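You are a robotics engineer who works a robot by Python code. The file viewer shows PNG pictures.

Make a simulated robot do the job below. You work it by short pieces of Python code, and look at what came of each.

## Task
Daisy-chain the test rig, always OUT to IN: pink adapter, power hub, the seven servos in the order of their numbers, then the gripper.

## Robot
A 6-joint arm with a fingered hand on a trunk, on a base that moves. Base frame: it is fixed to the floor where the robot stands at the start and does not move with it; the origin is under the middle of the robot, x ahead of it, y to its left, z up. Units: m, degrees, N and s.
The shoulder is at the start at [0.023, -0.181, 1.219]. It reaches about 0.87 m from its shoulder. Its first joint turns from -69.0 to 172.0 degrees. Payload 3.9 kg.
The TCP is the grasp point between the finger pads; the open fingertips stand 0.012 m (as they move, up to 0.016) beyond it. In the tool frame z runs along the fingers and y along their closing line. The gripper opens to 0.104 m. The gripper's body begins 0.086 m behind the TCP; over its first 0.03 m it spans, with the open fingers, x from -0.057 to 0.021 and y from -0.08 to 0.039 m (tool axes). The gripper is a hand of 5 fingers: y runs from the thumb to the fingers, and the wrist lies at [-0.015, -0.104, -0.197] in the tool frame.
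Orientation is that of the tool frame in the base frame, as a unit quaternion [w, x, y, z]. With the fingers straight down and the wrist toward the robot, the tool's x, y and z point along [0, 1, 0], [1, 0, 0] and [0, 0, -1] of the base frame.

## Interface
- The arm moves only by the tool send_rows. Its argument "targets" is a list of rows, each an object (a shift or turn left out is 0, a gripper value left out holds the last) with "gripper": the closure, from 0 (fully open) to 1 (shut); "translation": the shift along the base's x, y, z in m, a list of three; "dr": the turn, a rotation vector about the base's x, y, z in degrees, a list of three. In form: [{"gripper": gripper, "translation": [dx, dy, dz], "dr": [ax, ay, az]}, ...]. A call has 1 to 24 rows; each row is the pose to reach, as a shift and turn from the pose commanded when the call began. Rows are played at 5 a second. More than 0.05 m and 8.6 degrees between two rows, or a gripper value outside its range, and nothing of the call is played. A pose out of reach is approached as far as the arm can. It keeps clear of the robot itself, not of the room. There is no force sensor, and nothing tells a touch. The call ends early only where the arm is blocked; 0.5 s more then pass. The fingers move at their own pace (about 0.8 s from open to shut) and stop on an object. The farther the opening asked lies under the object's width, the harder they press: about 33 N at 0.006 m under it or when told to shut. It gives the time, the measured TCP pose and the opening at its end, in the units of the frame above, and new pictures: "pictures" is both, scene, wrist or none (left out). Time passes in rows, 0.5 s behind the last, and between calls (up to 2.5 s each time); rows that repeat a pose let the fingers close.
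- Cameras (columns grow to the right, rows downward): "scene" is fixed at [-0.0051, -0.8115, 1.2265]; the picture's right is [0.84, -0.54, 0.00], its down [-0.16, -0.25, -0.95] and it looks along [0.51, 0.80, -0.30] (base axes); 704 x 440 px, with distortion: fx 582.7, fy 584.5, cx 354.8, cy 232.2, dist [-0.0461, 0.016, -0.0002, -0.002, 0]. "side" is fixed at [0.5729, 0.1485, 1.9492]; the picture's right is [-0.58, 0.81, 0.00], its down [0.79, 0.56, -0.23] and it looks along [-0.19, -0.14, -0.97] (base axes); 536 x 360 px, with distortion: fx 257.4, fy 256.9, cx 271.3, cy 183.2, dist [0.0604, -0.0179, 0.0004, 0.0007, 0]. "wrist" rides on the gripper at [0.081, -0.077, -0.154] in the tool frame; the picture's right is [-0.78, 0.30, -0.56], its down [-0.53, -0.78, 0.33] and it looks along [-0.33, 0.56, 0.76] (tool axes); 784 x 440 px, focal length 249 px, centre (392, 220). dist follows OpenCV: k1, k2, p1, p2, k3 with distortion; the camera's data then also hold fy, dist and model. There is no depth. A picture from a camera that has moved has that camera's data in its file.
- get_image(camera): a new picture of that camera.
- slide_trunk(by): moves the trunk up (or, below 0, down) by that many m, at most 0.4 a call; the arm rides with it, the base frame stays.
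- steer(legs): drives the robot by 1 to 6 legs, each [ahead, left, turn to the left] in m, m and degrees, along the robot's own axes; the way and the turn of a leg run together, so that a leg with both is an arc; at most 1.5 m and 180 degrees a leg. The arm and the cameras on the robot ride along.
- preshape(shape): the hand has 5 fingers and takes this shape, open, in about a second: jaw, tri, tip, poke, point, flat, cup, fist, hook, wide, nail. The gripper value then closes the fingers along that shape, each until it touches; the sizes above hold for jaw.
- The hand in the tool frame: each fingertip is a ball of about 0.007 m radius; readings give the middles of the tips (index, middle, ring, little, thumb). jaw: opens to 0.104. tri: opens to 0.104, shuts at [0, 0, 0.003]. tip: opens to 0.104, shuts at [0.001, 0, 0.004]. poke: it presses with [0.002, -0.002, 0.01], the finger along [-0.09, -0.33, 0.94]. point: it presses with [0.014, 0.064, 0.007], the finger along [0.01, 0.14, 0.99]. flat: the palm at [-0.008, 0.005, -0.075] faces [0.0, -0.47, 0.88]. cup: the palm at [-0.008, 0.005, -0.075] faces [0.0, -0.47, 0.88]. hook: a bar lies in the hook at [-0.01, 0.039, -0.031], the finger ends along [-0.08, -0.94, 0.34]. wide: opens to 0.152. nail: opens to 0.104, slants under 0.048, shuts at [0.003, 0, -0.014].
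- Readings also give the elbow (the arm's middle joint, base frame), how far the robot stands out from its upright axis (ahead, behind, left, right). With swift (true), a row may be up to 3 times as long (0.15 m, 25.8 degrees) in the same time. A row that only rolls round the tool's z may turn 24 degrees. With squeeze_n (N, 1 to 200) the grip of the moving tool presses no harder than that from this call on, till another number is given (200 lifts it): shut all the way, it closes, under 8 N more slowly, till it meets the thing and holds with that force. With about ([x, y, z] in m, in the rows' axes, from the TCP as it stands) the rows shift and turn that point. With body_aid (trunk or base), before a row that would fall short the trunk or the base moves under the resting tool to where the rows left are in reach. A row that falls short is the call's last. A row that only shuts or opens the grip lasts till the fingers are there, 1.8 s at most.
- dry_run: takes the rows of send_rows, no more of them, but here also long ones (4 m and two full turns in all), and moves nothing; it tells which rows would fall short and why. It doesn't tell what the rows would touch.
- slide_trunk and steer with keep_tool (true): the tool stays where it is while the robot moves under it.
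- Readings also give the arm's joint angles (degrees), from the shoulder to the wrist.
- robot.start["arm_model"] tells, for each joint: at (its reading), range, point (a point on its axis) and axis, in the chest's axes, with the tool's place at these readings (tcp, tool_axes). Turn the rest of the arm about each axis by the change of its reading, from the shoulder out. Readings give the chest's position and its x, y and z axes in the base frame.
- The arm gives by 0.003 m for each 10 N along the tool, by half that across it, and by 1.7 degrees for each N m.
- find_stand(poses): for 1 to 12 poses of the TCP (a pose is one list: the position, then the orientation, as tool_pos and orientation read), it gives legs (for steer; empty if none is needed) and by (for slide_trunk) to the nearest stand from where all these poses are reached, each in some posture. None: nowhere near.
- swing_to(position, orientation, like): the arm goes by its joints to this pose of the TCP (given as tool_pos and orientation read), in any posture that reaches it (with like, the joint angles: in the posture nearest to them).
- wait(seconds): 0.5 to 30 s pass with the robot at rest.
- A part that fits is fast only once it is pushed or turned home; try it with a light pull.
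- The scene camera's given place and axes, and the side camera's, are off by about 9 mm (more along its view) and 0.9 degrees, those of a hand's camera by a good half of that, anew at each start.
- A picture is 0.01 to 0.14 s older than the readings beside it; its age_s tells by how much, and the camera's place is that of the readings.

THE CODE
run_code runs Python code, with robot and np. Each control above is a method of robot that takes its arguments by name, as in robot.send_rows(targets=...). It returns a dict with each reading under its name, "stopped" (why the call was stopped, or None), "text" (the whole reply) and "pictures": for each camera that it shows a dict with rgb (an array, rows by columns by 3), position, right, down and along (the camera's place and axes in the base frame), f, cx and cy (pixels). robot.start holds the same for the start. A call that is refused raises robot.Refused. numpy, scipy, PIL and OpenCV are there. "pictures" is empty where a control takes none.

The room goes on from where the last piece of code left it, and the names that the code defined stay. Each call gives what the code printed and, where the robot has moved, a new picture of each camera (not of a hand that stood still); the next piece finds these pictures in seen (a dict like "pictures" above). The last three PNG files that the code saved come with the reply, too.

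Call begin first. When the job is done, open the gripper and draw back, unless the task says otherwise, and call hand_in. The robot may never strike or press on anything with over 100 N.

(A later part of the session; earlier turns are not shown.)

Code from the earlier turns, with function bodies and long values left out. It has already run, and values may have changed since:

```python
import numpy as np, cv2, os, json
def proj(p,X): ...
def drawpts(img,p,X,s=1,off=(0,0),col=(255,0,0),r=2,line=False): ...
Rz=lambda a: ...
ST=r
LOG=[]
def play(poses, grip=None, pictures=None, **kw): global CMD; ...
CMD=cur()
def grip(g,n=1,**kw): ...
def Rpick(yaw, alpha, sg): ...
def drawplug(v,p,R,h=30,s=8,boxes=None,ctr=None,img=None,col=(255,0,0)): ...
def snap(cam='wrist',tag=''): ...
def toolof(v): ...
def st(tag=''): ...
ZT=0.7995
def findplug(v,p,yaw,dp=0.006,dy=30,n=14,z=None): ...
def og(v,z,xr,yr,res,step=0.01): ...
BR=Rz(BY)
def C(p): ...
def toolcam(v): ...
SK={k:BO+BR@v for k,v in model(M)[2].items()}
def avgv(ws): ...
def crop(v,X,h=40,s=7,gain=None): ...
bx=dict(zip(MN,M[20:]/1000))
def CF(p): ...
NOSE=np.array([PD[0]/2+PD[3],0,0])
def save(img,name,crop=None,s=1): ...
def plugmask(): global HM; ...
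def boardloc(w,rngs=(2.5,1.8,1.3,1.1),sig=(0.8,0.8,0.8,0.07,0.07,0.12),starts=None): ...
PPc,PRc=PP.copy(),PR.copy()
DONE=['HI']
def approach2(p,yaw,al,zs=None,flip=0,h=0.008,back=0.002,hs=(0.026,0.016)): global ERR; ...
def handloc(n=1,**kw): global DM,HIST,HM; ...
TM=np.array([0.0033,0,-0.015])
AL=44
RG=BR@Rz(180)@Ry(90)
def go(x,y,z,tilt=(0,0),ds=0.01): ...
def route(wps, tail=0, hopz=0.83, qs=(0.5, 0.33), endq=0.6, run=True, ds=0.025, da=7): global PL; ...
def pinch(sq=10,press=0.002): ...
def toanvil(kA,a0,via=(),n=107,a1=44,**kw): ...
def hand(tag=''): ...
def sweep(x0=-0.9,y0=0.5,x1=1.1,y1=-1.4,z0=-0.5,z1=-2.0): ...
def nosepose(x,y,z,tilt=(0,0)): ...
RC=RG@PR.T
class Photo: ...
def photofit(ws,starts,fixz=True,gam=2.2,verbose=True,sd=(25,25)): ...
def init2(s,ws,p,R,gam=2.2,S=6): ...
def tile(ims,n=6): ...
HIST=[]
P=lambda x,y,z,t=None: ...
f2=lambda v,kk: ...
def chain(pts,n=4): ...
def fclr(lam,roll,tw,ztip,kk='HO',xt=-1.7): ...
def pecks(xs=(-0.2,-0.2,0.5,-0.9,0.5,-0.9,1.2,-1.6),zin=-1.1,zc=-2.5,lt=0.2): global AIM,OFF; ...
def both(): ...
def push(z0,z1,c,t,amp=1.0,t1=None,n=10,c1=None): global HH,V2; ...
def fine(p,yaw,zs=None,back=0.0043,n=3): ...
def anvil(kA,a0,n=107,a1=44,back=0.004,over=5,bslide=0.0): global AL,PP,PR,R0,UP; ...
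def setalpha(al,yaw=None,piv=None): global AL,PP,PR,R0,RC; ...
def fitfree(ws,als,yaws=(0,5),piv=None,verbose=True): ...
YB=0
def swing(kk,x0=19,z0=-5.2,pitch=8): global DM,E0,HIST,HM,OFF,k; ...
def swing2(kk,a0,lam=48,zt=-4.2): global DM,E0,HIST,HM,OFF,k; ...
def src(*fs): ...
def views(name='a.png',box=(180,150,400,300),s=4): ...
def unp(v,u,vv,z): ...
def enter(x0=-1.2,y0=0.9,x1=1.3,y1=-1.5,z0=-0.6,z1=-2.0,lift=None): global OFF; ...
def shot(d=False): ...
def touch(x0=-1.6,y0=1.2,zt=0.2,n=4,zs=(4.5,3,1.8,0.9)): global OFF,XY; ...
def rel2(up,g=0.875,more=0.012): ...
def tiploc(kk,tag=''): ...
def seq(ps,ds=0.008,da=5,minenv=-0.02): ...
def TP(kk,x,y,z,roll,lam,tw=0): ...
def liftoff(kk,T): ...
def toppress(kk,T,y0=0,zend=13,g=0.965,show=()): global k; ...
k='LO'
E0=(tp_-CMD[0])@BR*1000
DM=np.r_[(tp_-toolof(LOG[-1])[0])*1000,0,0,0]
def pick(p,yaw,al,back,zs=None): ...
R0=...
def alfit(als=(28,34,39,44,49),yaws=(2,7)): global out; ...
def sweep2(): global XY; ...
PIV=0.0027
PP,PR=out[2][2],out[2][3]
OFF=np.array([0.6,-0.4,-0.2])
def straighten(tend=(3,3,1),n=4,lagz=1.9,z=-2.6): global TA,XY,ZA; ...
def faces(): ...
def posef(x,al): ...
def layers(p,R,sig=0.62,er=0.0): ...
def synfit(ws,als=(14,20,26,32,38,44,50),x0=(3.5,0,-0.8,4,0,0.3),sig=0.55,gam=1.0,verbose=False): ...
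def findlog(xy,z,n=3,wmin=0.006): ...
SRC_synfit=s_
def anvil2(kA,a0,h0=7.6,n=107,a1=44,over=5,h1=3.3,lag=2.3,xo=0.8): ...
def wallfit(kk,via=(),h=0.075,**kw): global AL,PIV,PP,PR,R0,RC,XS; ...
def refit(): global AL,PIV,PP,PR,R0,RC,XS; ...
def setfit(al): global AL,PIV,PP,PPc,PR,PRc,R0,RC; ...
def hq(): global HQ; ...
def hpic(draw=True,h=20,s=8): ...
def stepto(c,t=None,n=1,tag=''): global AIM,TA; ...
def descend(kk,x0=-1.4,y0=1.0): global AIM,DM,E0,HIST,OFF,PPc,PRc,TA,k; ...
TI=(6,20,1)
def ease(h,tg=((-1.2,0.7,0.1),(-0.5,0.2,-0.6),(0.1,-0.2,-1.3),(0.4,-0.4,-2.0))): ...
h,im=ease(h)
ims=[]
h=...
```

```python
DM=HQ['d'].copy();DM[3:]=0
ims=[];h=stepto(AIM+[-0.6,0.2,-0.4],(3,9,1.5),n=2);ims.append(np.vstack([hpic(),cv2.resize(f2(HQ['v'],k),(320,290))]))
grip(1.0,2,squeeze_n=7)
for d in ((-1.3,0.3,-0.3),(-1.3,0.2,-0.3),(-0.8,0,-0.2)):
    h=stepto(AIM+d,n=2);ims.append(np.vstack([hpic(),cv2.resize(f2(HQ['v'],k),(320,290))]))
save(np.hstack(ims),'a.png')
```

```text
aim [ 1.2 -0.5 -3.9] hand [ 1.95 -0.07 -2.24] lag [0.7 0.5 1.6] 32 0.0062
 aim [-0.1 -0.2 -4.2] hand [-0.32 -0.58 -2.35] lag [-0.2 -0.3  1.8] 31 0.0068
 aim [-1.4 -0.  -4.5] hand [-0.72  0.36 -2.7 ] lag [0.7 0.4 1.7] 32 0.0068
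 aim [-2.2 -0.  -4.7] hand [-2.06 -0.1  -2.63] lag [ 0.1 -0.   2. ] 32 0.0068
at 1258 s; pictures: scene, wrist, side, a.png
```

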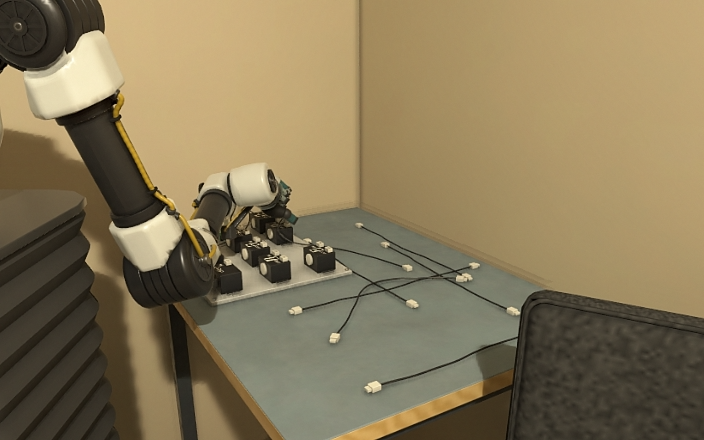

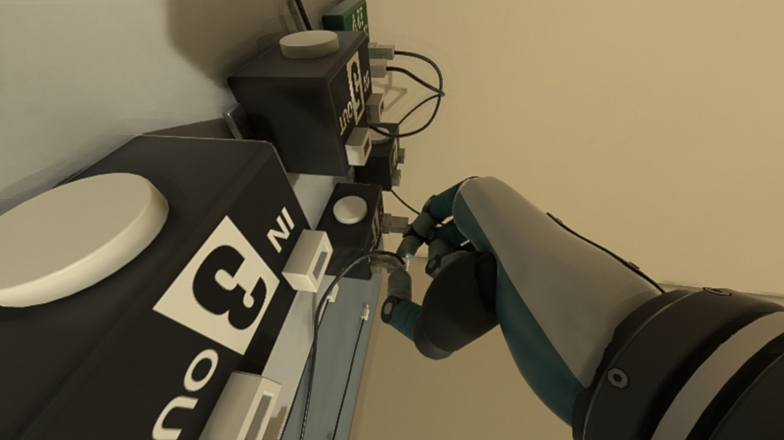

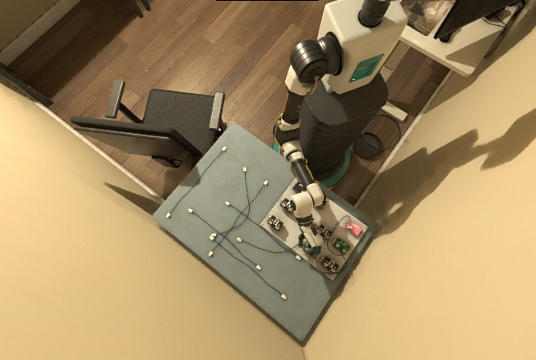

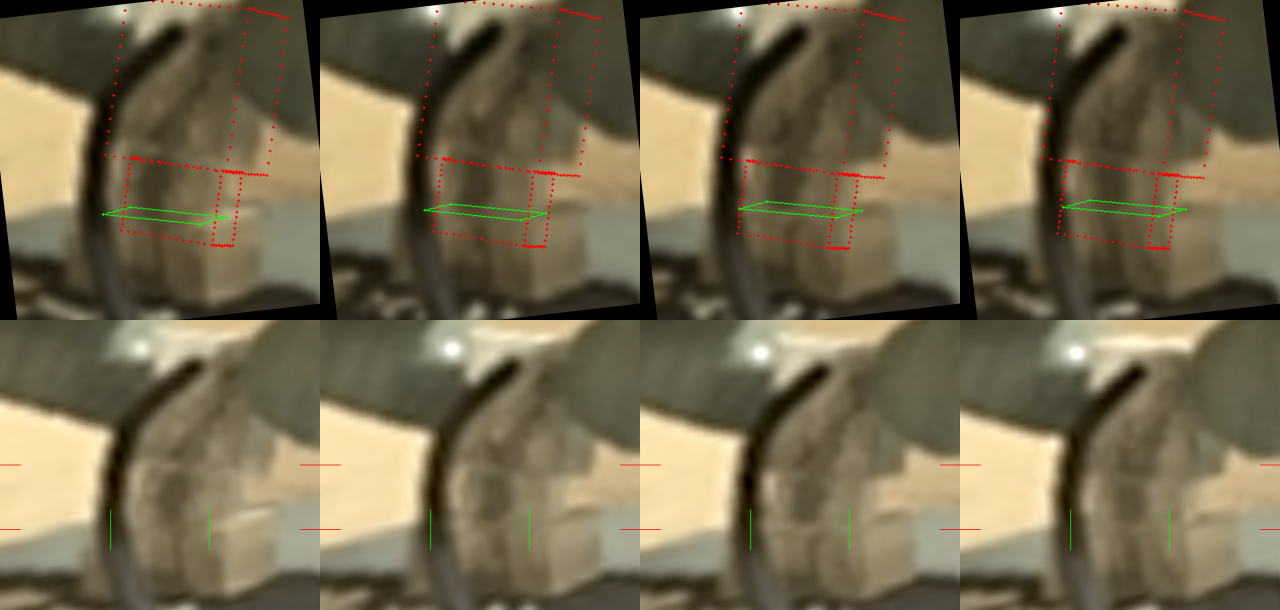

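```python
grip(1.0,2,squeeze_n=21);OFF=np.zeros(3);ims=[];ims2=[]
ims.append(push(-4.7,-7.5,(-2.2,0),(3,9,1.5),amp=0.9,t1=(4,10,3),c1=(-2.6,0.3),n=10));ims2.append(f2(V2,'1I'))
ims.append(push(-7.5,-10,(-2.6,0.3),(4,10,3),amp=1.0,n=10));ims2.append(f2(V2,'1I'))
save(np.vstack([np.hstack(ims),np.hstack(ims2)]),'a.png')
```

```text
push -7.5 lag [ 0.5 -0.4  3.9] hand [-2.1  -0.05 -3.68] (33, 42) [0.13 0.25 0.15] 0.0066
push -10.0 lag [ 0.1 -0.1  5.5] hand [-2.42  0.19 -4.58] (30, 37) [0.13 0.21 0.16] 0.0066
at 1263 s; pictures: scene, wrist, side, a.png
```

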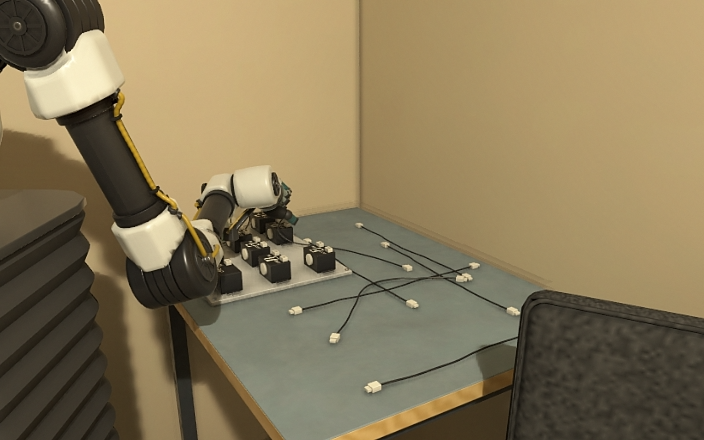

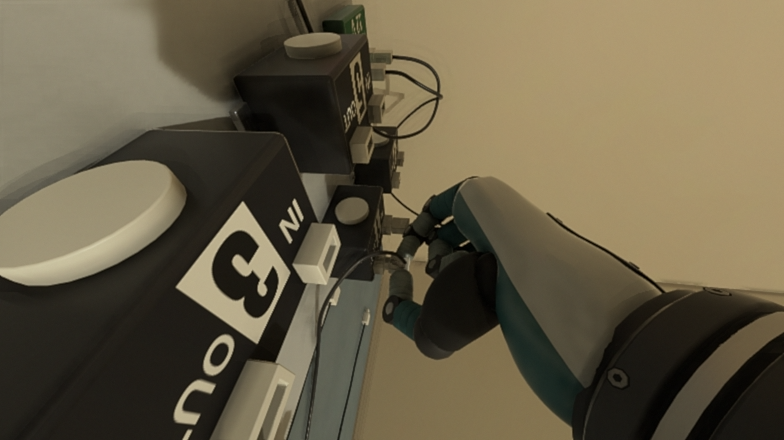

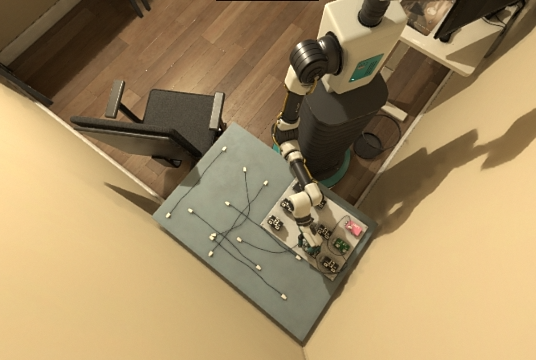

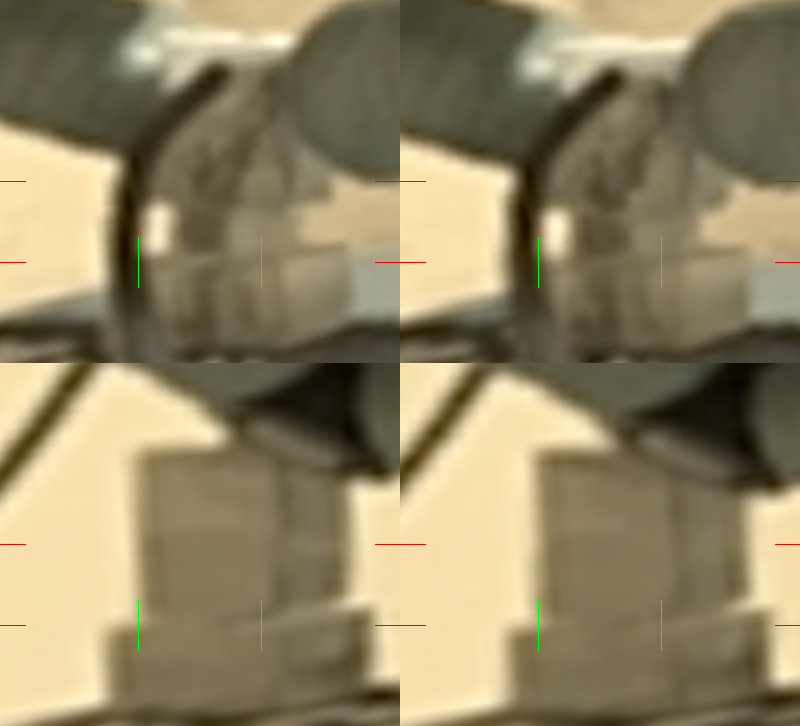

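```python
ims=[];ims2=[]
ims.append(push(-10,-12,(-2.6,0.3),(4,10,3),amp=1.2,n=10));ims2.append(f2(V2,'1I'))
ims.append(push(-12,-13.5,(-2.6,0.3),(4,10,3),amp=1.2,n=10));ims2.append(f2(V2,'1I'))
save(np.vstack([np.hstack(ims),np.hstack(ims2)]),'a.png')
```

```text
push -12.0 lag [ 0.2 -0.1  6.6] hand [-2.33  0.18 -5.45] (32, 42) [0.14 0.22 0.15] 0.0066
push -13.5 lag [ 0.1 -0.3  6.2] hand [-2.45  0.03 -7.34] (29, 39) [0.14 0.21 0.15] 0.0067
at 1267 s; pictures: scene, wrist, side, a.png
```

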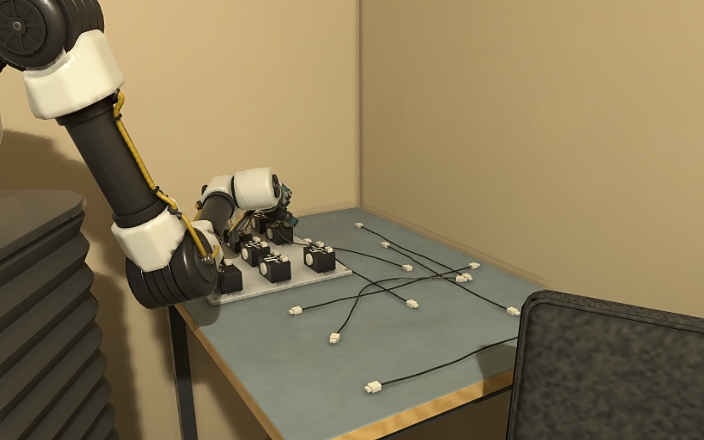

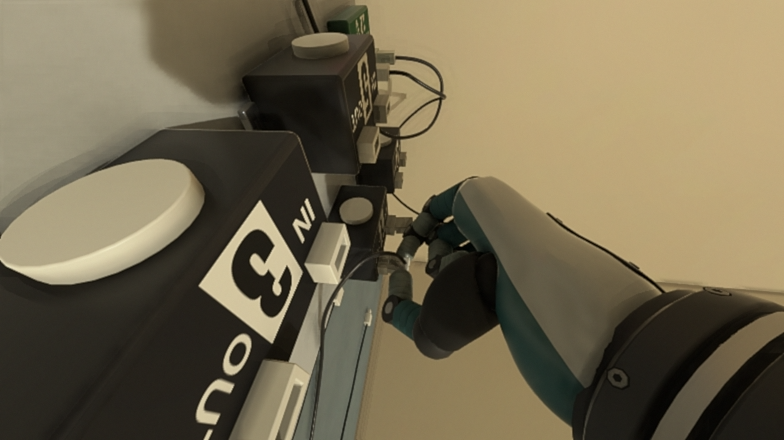

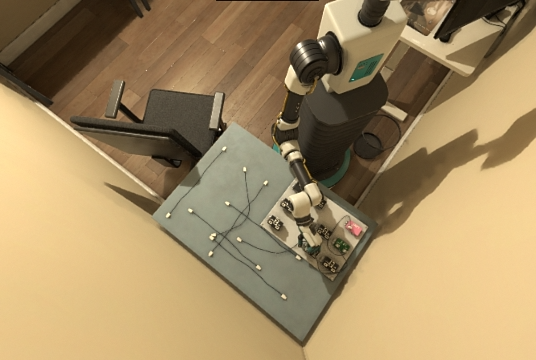

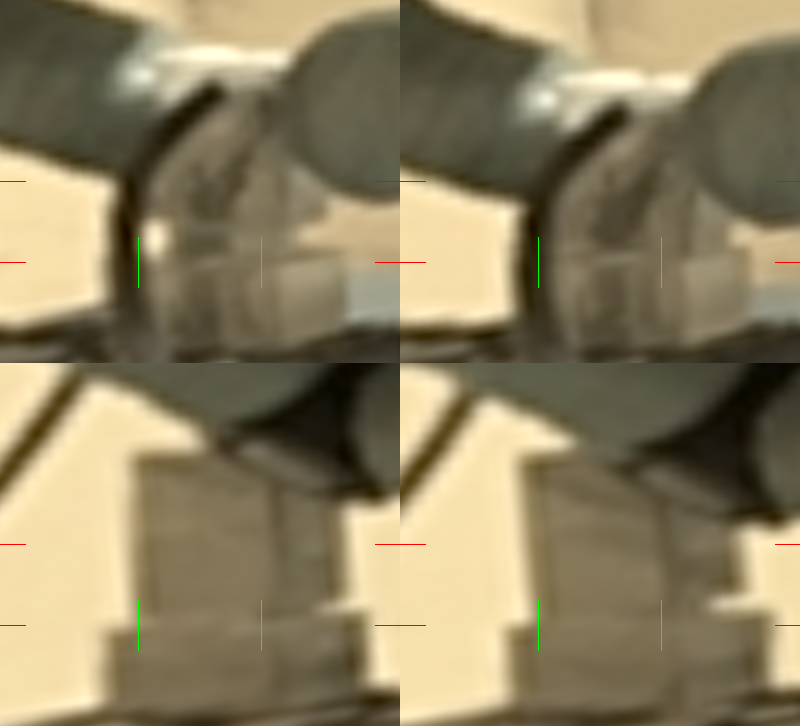

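```python
rel2(0.006);T=(6,40,10);seq([TP(k,-0.5,0,25,*T)],ds=0.004,da=3)
save(toppress('1O',T,g=0.98,show=('1I',)),'a.png');print(DONE)
```

```text
lag [-0.   1.8  5.1] hand [-5.17  1.93  1.41] (51, 65) [0.1  0.12 0.13] 0.002
  tips [[-2.2, 9.9, 17.7], [-1.1, -2.8, 22.3]]
 lag [-1.3  0.2 -1.4] hand [-25.8   -3.23  11.98] (51, 66) [0.12 0.12 0.17] 0.0109
['HI', 'LO', '1I', 'HO', '1O']
at 1282 s; pictures: scene, wrist, side, a.png
```

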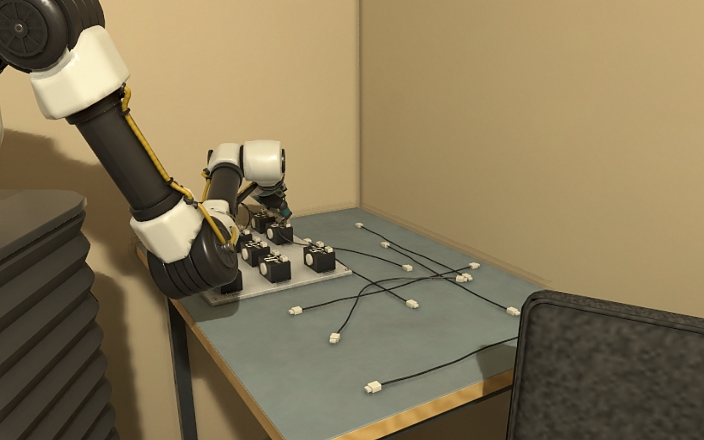

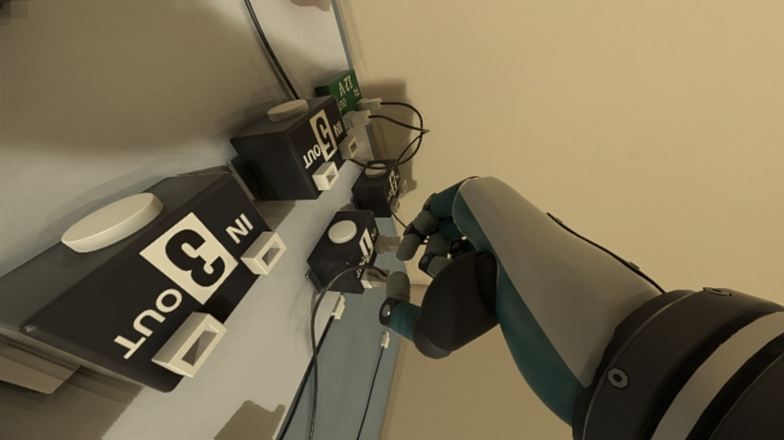

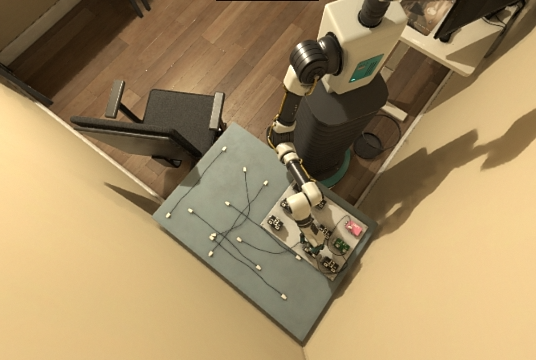

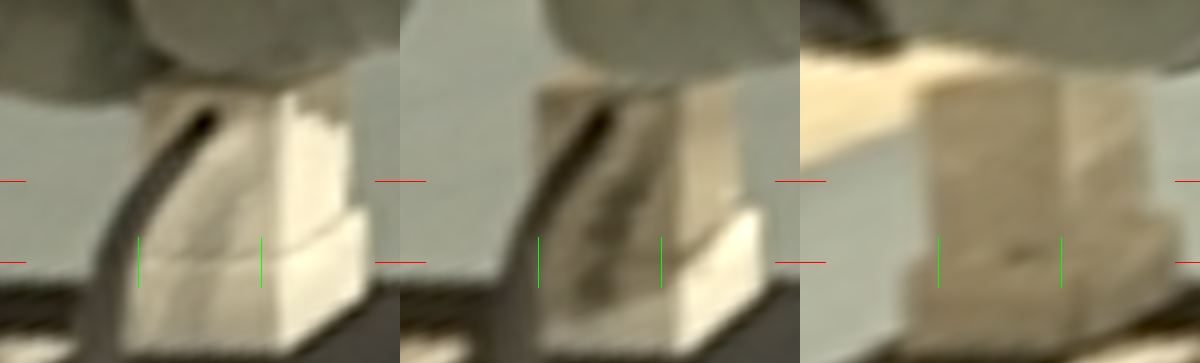

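```python
def repress(kk,T,y0=0,show=(),g=0.965):
    global k,E0,DM
    k=kk;d=Rz(T[2])[:2,0];grip(0.88,2)
    seq([TP(kk,-22*d[0],-22*d[1]+1.6*y0,32,*T)],ds=0.012);tp_,tR_,v2=handloc(2);E0=(tp_-CMD[0])@BR*1000;DM=np.r_[(tp_-toolof(LOG[-1])[0])*1000,0,0,0]
    seq([TP(kk,-10*d[0],-10*d[1]+1.6*y0,28,*T),TP(kk,-0.5,1.6*y0,26,*T)],ds=0.006);h=hq();E0=E0+0.6*HQ['lag'];a=f2(HQ['v'],kk)
    return np.hstack([a,toppress(kk,T,y0,g=g,show=show)])
save(repress('1I',(2,40,-8),0.6,show=('1O',)),'a.png')
```

```text
loc e [-0.4  1.   0.1] d [-0.   0.1 -0.2 -0.   0.   0.2] (45, 65, array([0.15, 0.13, 0.19, 0.09, 0.09, 0.1 ]))
 lag [-0.4  1.2  8. ] hand [-5.4   1.25  4.28] (44, 62) [0.12 0.11 0.16] 0.0028
  tips [[-1.1, 8.4, 20.4], [-3.1, -6.2, 21.2]]
 lag [-0.1 -0.1  0. ] hand [-24.67   2.87  13.32] (50, 69) [0.15 0.11 0.17] 0.0105
at 1295 s; pictures: scene, wrist, side, a.png
```

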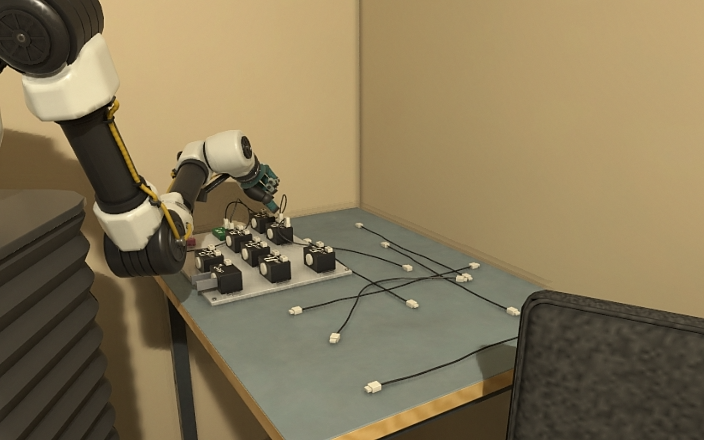

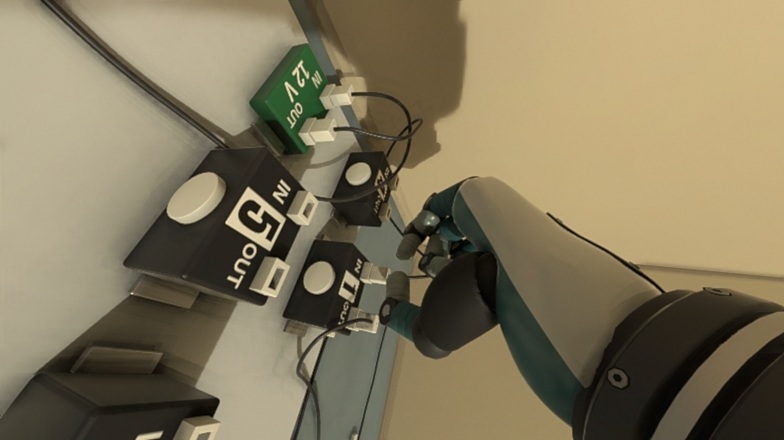

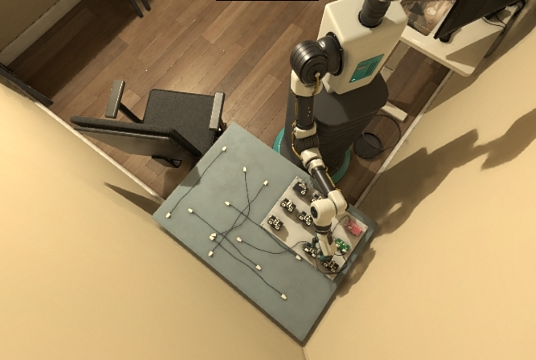

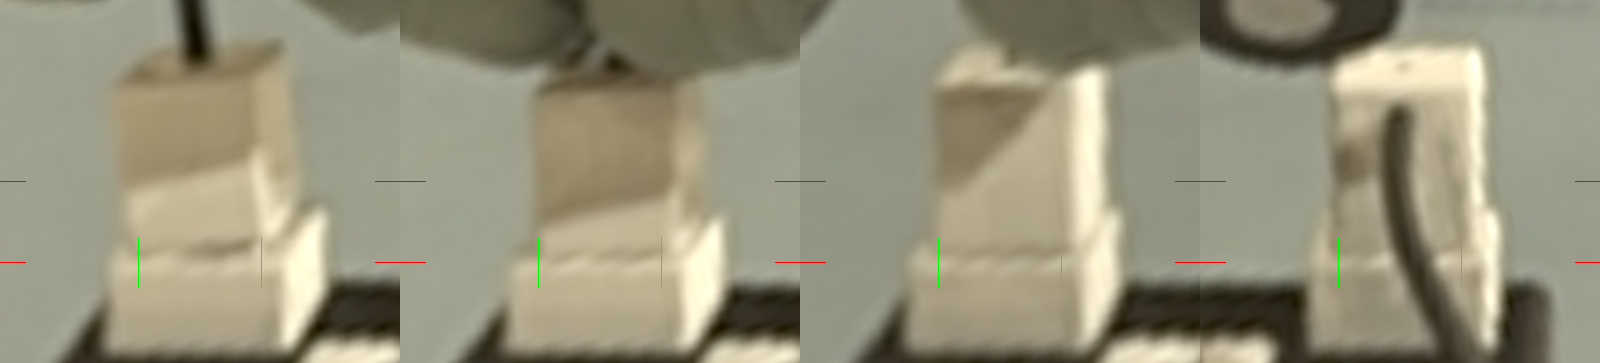

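```python
s_=CF(robot.get_image(camera='scene')['pictures']['scene']);p=unp(s_,408,268,ZT+0.004);print(p)
grip(0.77,2)
route([[0.485,0.32,0.95,172,30],[0.55,0.18,0.97,140,10],[p[0],p[1]-0.005,0.87,100,-15],[p[0],p[1],0.807,100,-25],[p[0],p[1],0.807,120,-15]],tail=2,hopz=0.9)
w=snap();v=C(w);save(og(v,ZT+0.004,(0.57,0.75),(-0.08,0.14),0.00025),'a.png')
```

```text
[0.6496 0.0244 0.8035]
base [-0.1   0.02 56.1   1.25] poses 0 20 u 0.17 [ 22.   6.  89.  -9. -58. -36.] [  3.  56.  67.  69. -41.   6.]
planned in 7 s
at 1302 s; pictures: scene, wrist, side, a.png
```

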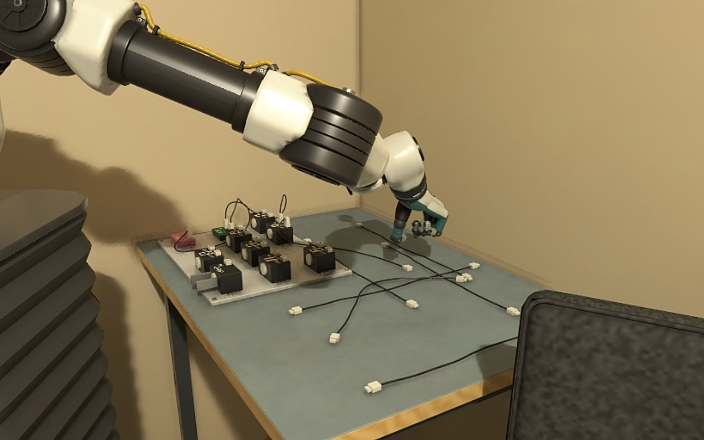

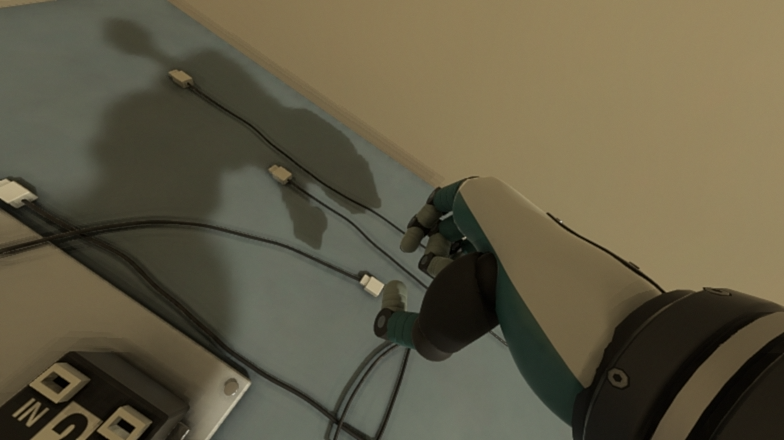

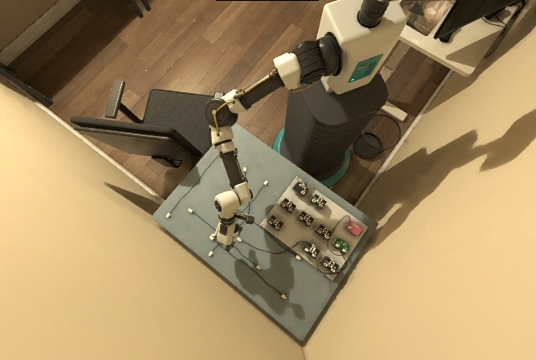

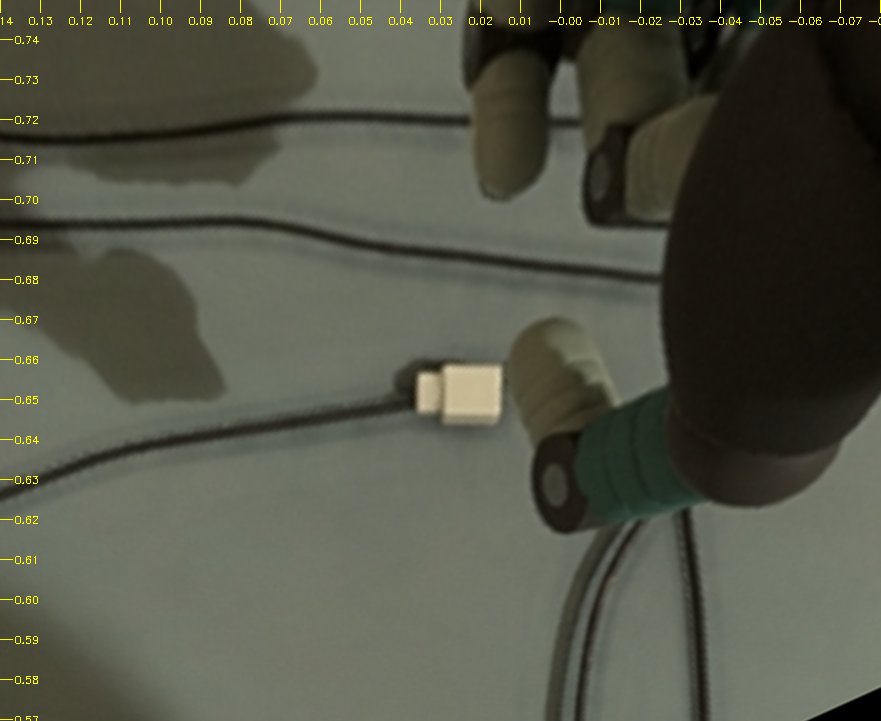

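```python
def topick(p,yaw,al,via=(),**kw):
    route(list(via)+[[p[0],p[1],0.838,yaw,-al],[p[0],p[1],0.807,yaw,-al],[p[0],p[1],0.85,yaw,-al]],tail=2,**{'hopz':0.83,**kw})
    w=snap();p,yaw,s_=findplug(C(w),p,yaw,0.003,12);print(np.round(p,4),round(yaw,1),round(s_));return p,yaw,s_,drawplug(C(w),p,Rz(yaw),h=26,s=7)
p,yaw,s_,a=topick(np.array([0.651,0.0225,ZT+0.0038]),90,26)
if s_>35:
    p,yaw,im=pick(p,yaw,26,0.002);a=np.hstack([a,im])
save(a,'a.png')
```

```text
same stand, u 0.89
planned in 0 s
[0.65   0.0232 0.8033] 87.8 32
at 1304 s; pictures: scene, wrist, side, a.png
```

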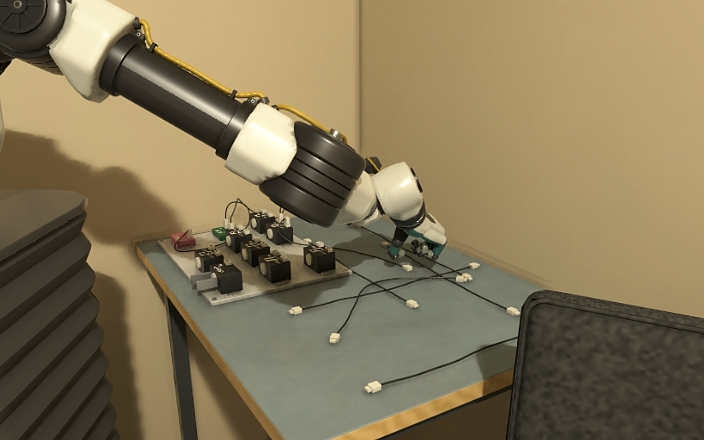

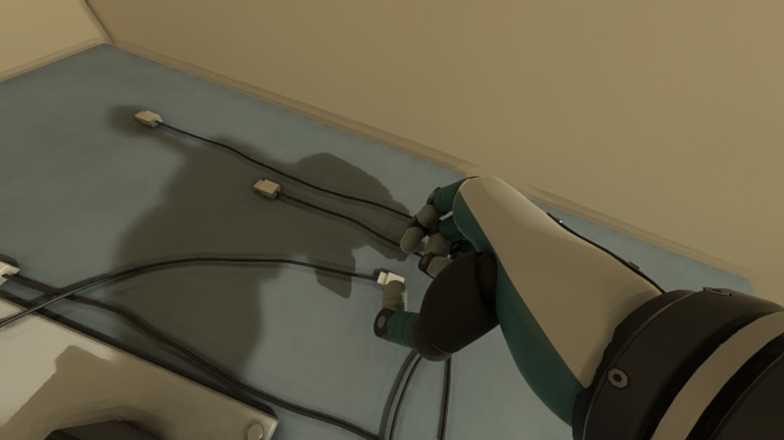

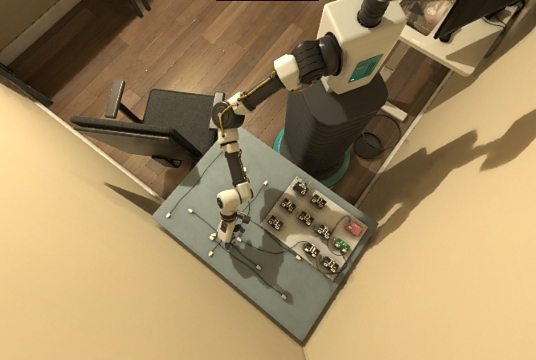

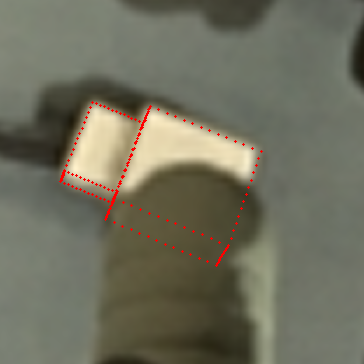

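```python
def pick(p,yaw,al,back,zs=None,hs=(0.02,0.014)):
    p,yaw=approach2(p,yaw,al,zs,back=back,h=0.008,hs=hs)
    a=fine(p,yaw,zs,back=back,n=3)
    pinch(10,0.002);st('up')
    tv=toolcam(avgv([snap(),snap()]));return p,yaw,np.hstack([a,crop(tv,TM,26,7)[0]])
p,yaw,im=pick(p,yaw,26,0.002);save(im,'a.png')
```

```text
plug [0.65   0.0232 0.8033] 89.0 spread [0.06 0.3  0.  ] scores [43, 49] bias [-1.5  1.   1. ]
down dp [ 0.6 -0.4  2.1] w 0.0226 [0.0022, 0.0193, -0.0125] [0.0026, -0.0208, -0.0148]
tip mid rel plug [-1.9 -2.2  5.1] 88.9 52
tip mid rel plug [-2.9  0.6  5.1] 88.9 57
tip mid rel plug [-2.   0.2  5.1] 88.5 57
shut dp [ 1.3 -1.5  0.8] w 0.0091 [0.0034, 0.01, -0.0142] [0.003, -0.0116, -0.0157]
up dp [-0.1 -1.1  0.4] w 0.0075 [0.0042, 0.0097, -0.0128] [0.0026, -0.0124, -0.016]
at 1312 s; pictures: scene, wrist, side, a.png
```

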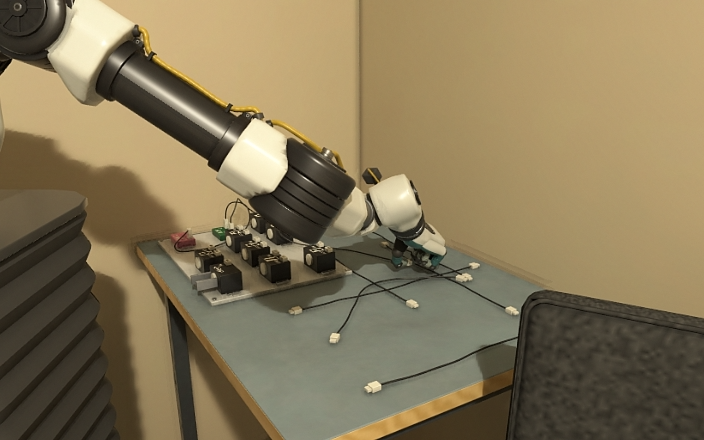

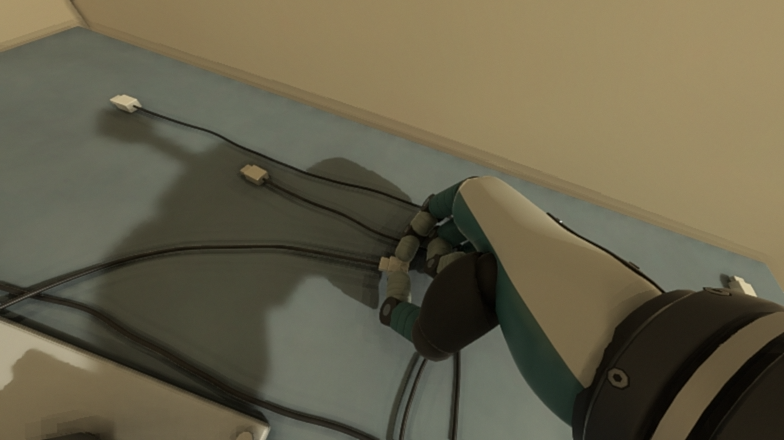

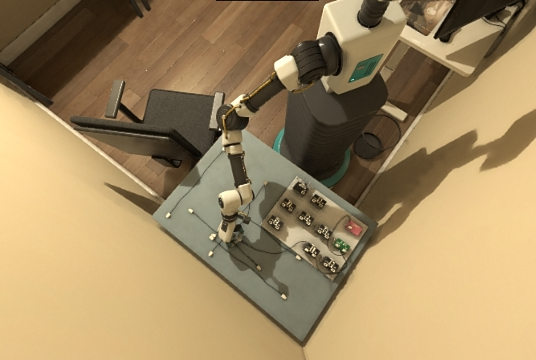

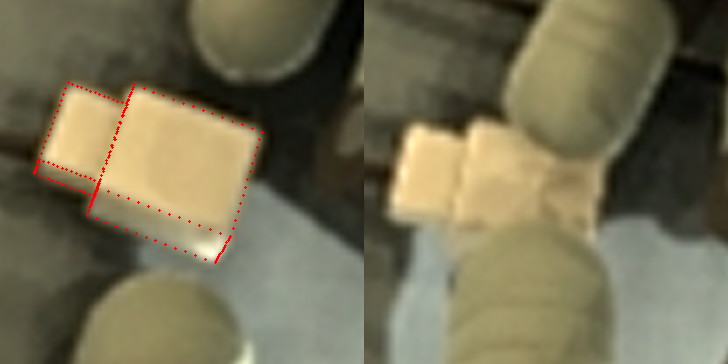

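```python
toanvil('2O',26,via=[[0.645,0.03,0.87,89,-26],[0.56,0.08,0.895,89,-26]],n=89);st()
im=anvil2('2O',26,h0=7.4,n=89,h1=3.8,lag=1.6);save(im,'a.png')
```

```text
base [-0.1   0.02 56.1   1.25] poses 0 1 u 1.03 [-10.  55.  79.  34. -32.  73.] [-14.  60.  84.  34. -33.  79.]
base [-0.12 -0.01 51.93  1.25] poses 1 11 u 1.3 [  9.  45.  75.  33. -44.  56.] [-13.  44. 104.  14. -36.  93.]
planned in 5 s
hop to [-0.12  -0.014 52.4    1.249] want [-0.117 -0.01  51.928  1.25 ] u 0.94 tool moved [ 0.7 -0.8 -1.7] q [  8.  46.  76.  33. -44.  58.]
 dp [ 0.5 -2.5  2.5] w 0.0073 [0.0042, 0.0097, -0.0128] [0.0026, -0.0124, -0.016]
loc e [-0.2 -1.4  1.6] d [-0.1 -0.3  0.2 -0.   0.1  0. ] (75, 90, array([0.11, 0.13, 0.34, 0.07, 0.14, 0.03]))
loc e [-0.9 -0.9  1.4] d [ 0.1 -0.5  0.5  0.1  0.  -0. ] (78, 92, array([0.08, 0.12, 0.33, 0.07, 0.12, 0.03]))
loc e [-0.8 -0.7  3.1] d [ 0.3 -0.7  0.1 -0.1  0.3  0.1] (92, 111, array([0.09, 0.15, 0.39, 0.07, 0.13, 0.03]))
tip mid over rim [-0.2 -0.4  5.7] lag 1.6 0.0082
loc e [-0.9 -0.6  3.2] d [ 0.   0.5 -0.2 -0.   0.1  0.2] (97, 117, array([0.09, 0.16, 0.32, 0.06, 0.11, 0.03]))
tip mid over rim [-0.4 -0.3  3.8] lag 1.6 0.0082
lifted dp [-0.5 -1.7  1.1] w 0.007 [0.0034, 0.0096, -0.0125] [0.0013, -0.0117, -0.0146]
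at 1327 s; pictures: scene, wrist, side, a.png
```

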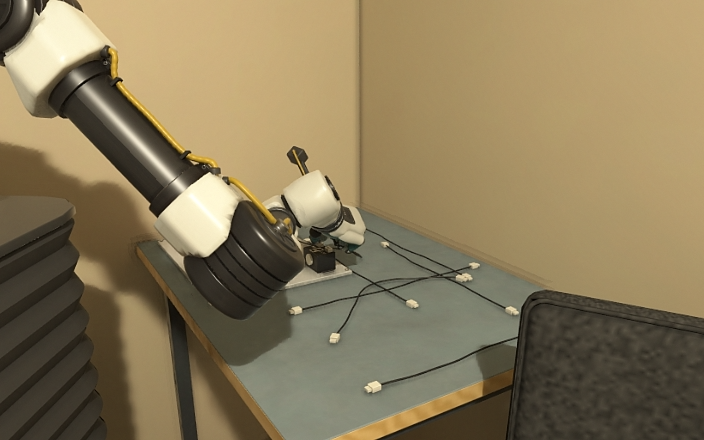

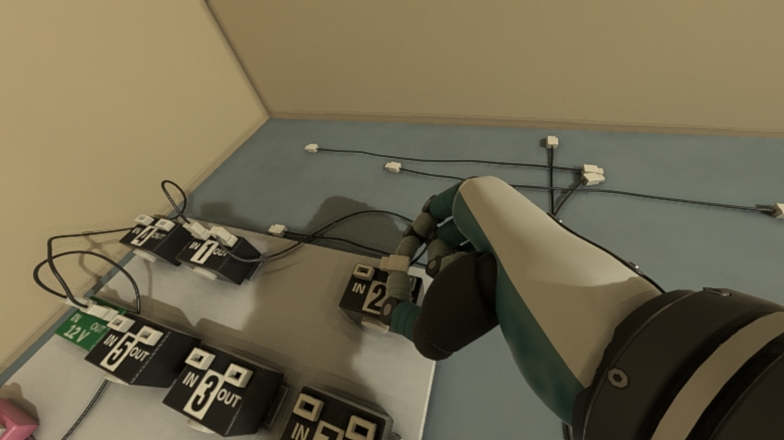

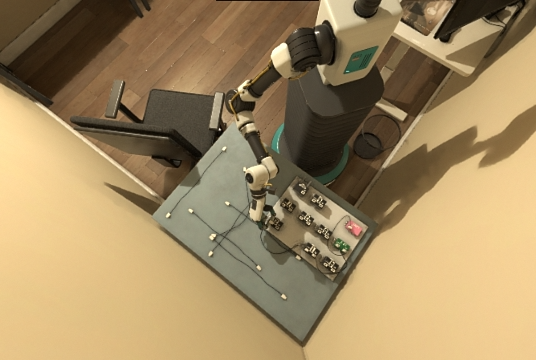

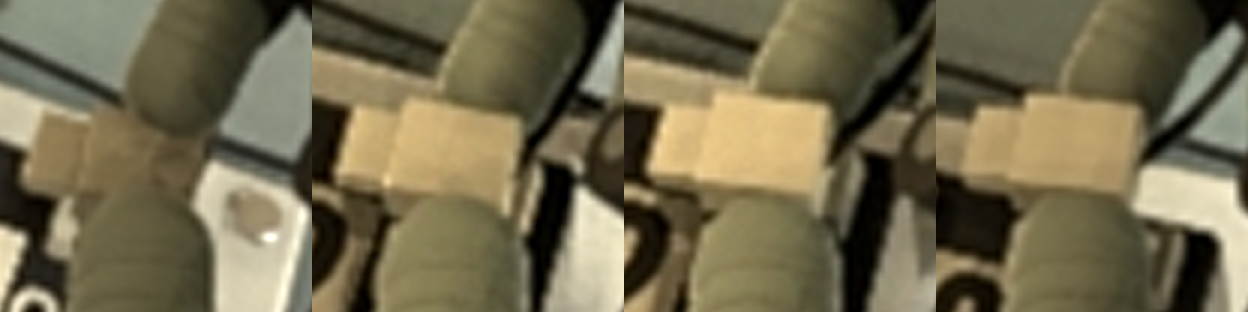

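```python
exec(SRC_synfit.replace("(x[2]+1.0)/0.5","(x[2]-ZP)/0.5").replace("als=(14,20,26,32,38,44,50)","als=(20,26,32,38,44,50,56)"));ZP=0.0
im=wallfit('2I',via=[[0.52,0.10,0.91,100,-35],[0.52,0.11,0.93,145,5]]);save(im,'a.png',s=1.4);views('b.png')
```

```text
same stand, u 1.3
planned in 0 s
hover dp [-1.5 -1.8  2.7] w 0.007 [0.0034, 0.0096, -0.0125] [0.0013, -0.0117, -0.0146]
20:694 26:613 32:546 38:522 44:529 50:503 56:521 | alpha 50.5 x [ 2.5 -0.1 -0.5  5.1  3.7  0.9]
at 1334 s; pictures: scene, wrist, side, a.png, b.png
```

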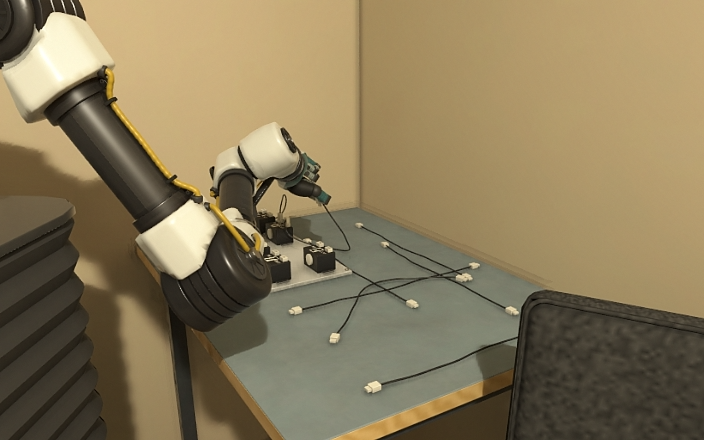

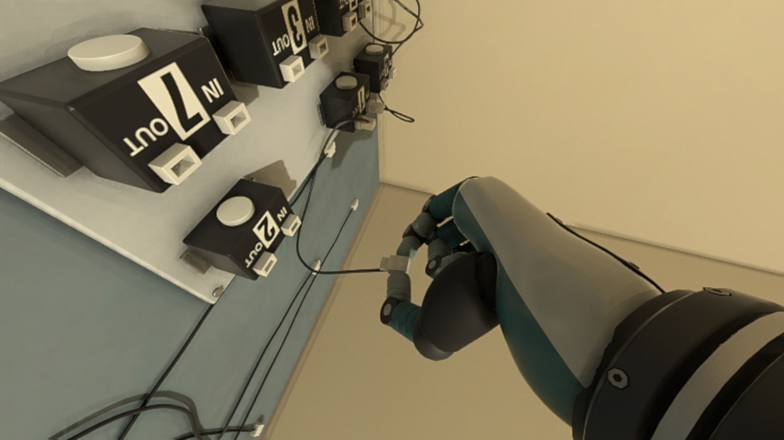

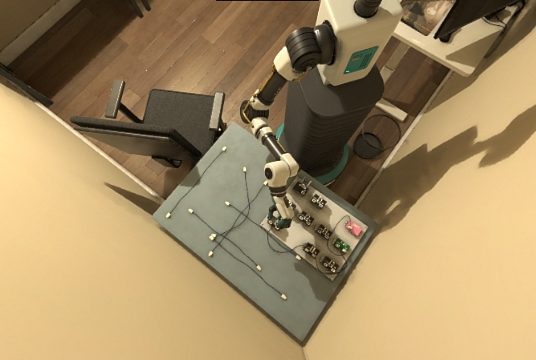

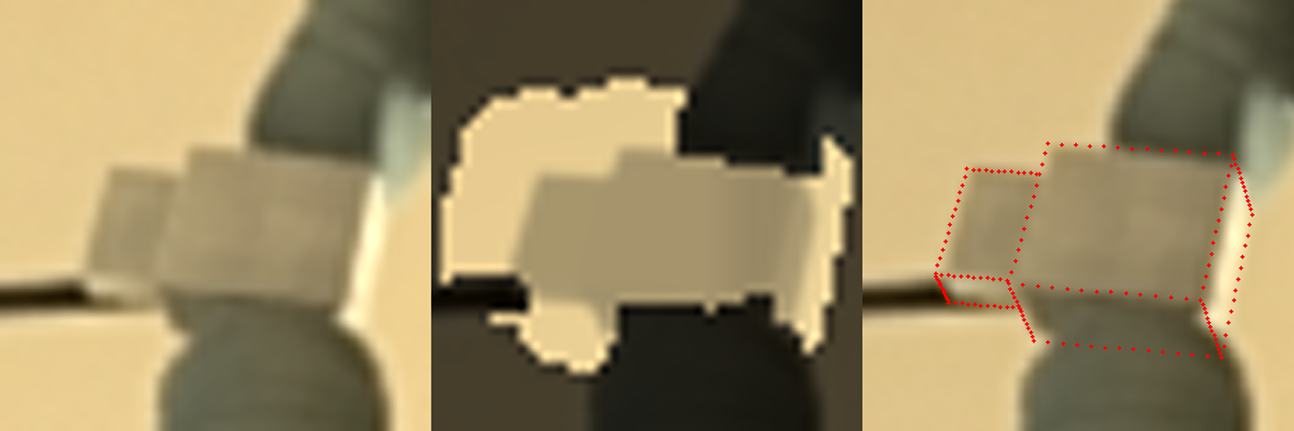

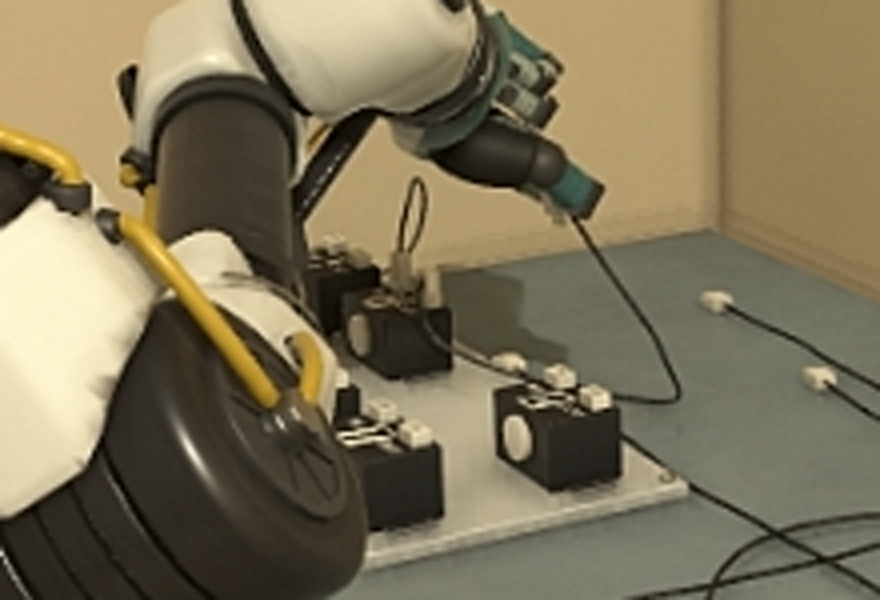

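```python
setfit(48);TI=(6,20,0);h=descend('2I');a=np.vstack([hpic(),hpic(False)])
h,im=ease(h);save(np.hstack([a,im]),'a.png',s=0.9)
```

```text
48:540 | alpha 48.0 x [ 3.  -0.6 -0.2 10.6  5.8  1.1]
loc e [ 0.8 -0.8  0.4] d [ 0.8 -0.4  0.4  0.  -0.  -0.1] (107, 132, array([0.12, 0.15, 0.17, 0.05, 0.08, 0.04]))
 aim [-1.4  1.   9. ] hand [-2.44  0.71  8.94] lag [-1.  -0.3 -0.1] 109 0.007
 aim [-0.6  1.2  5.7] hand [-1.99  0.85  5.59] lag [-1.4 -0.4 -0.2] 106 0.007
 aim [-0.1  1.4  3.4] hand [-0.9   0.6   3.88] lag [-0.8 -0.7  0.4] 105 0.007
 aim [-0.5  1.7  1.4] hand [-1.31  1.33  2.36] lag [-0.8 -0.3  0.9] 110 0.007
 aim [-0.6  1.4  0.9] hand [-1.63  0.68  1.71] lag [-1.1 -0.7  0.7] 112 0.007
 aim [-0.1  1.5 -0.7] hand [-1.36  0.59 -0.12] lag [-1.2 -0.9  0.5] 102 0.007
 aim [ 0.6  1.  -1.3] hand [-0.78  0.78 -1.1 ] lag [-1.4 -0.2  0.1] 103 0.007
 aim [ 1.3  0.4 -2. ] hand [-0.    0.04 -1.64] lag [-1.3 -0.3  0.3] 104 0.007
 aim [ 1.7  0.1 -2.7] hand [ 0.43  0.1  -2.08] lag [-1.3  0.   0.5] 104 0.007
at 1342 s; pictures: scene, wrist, side, a.png
```

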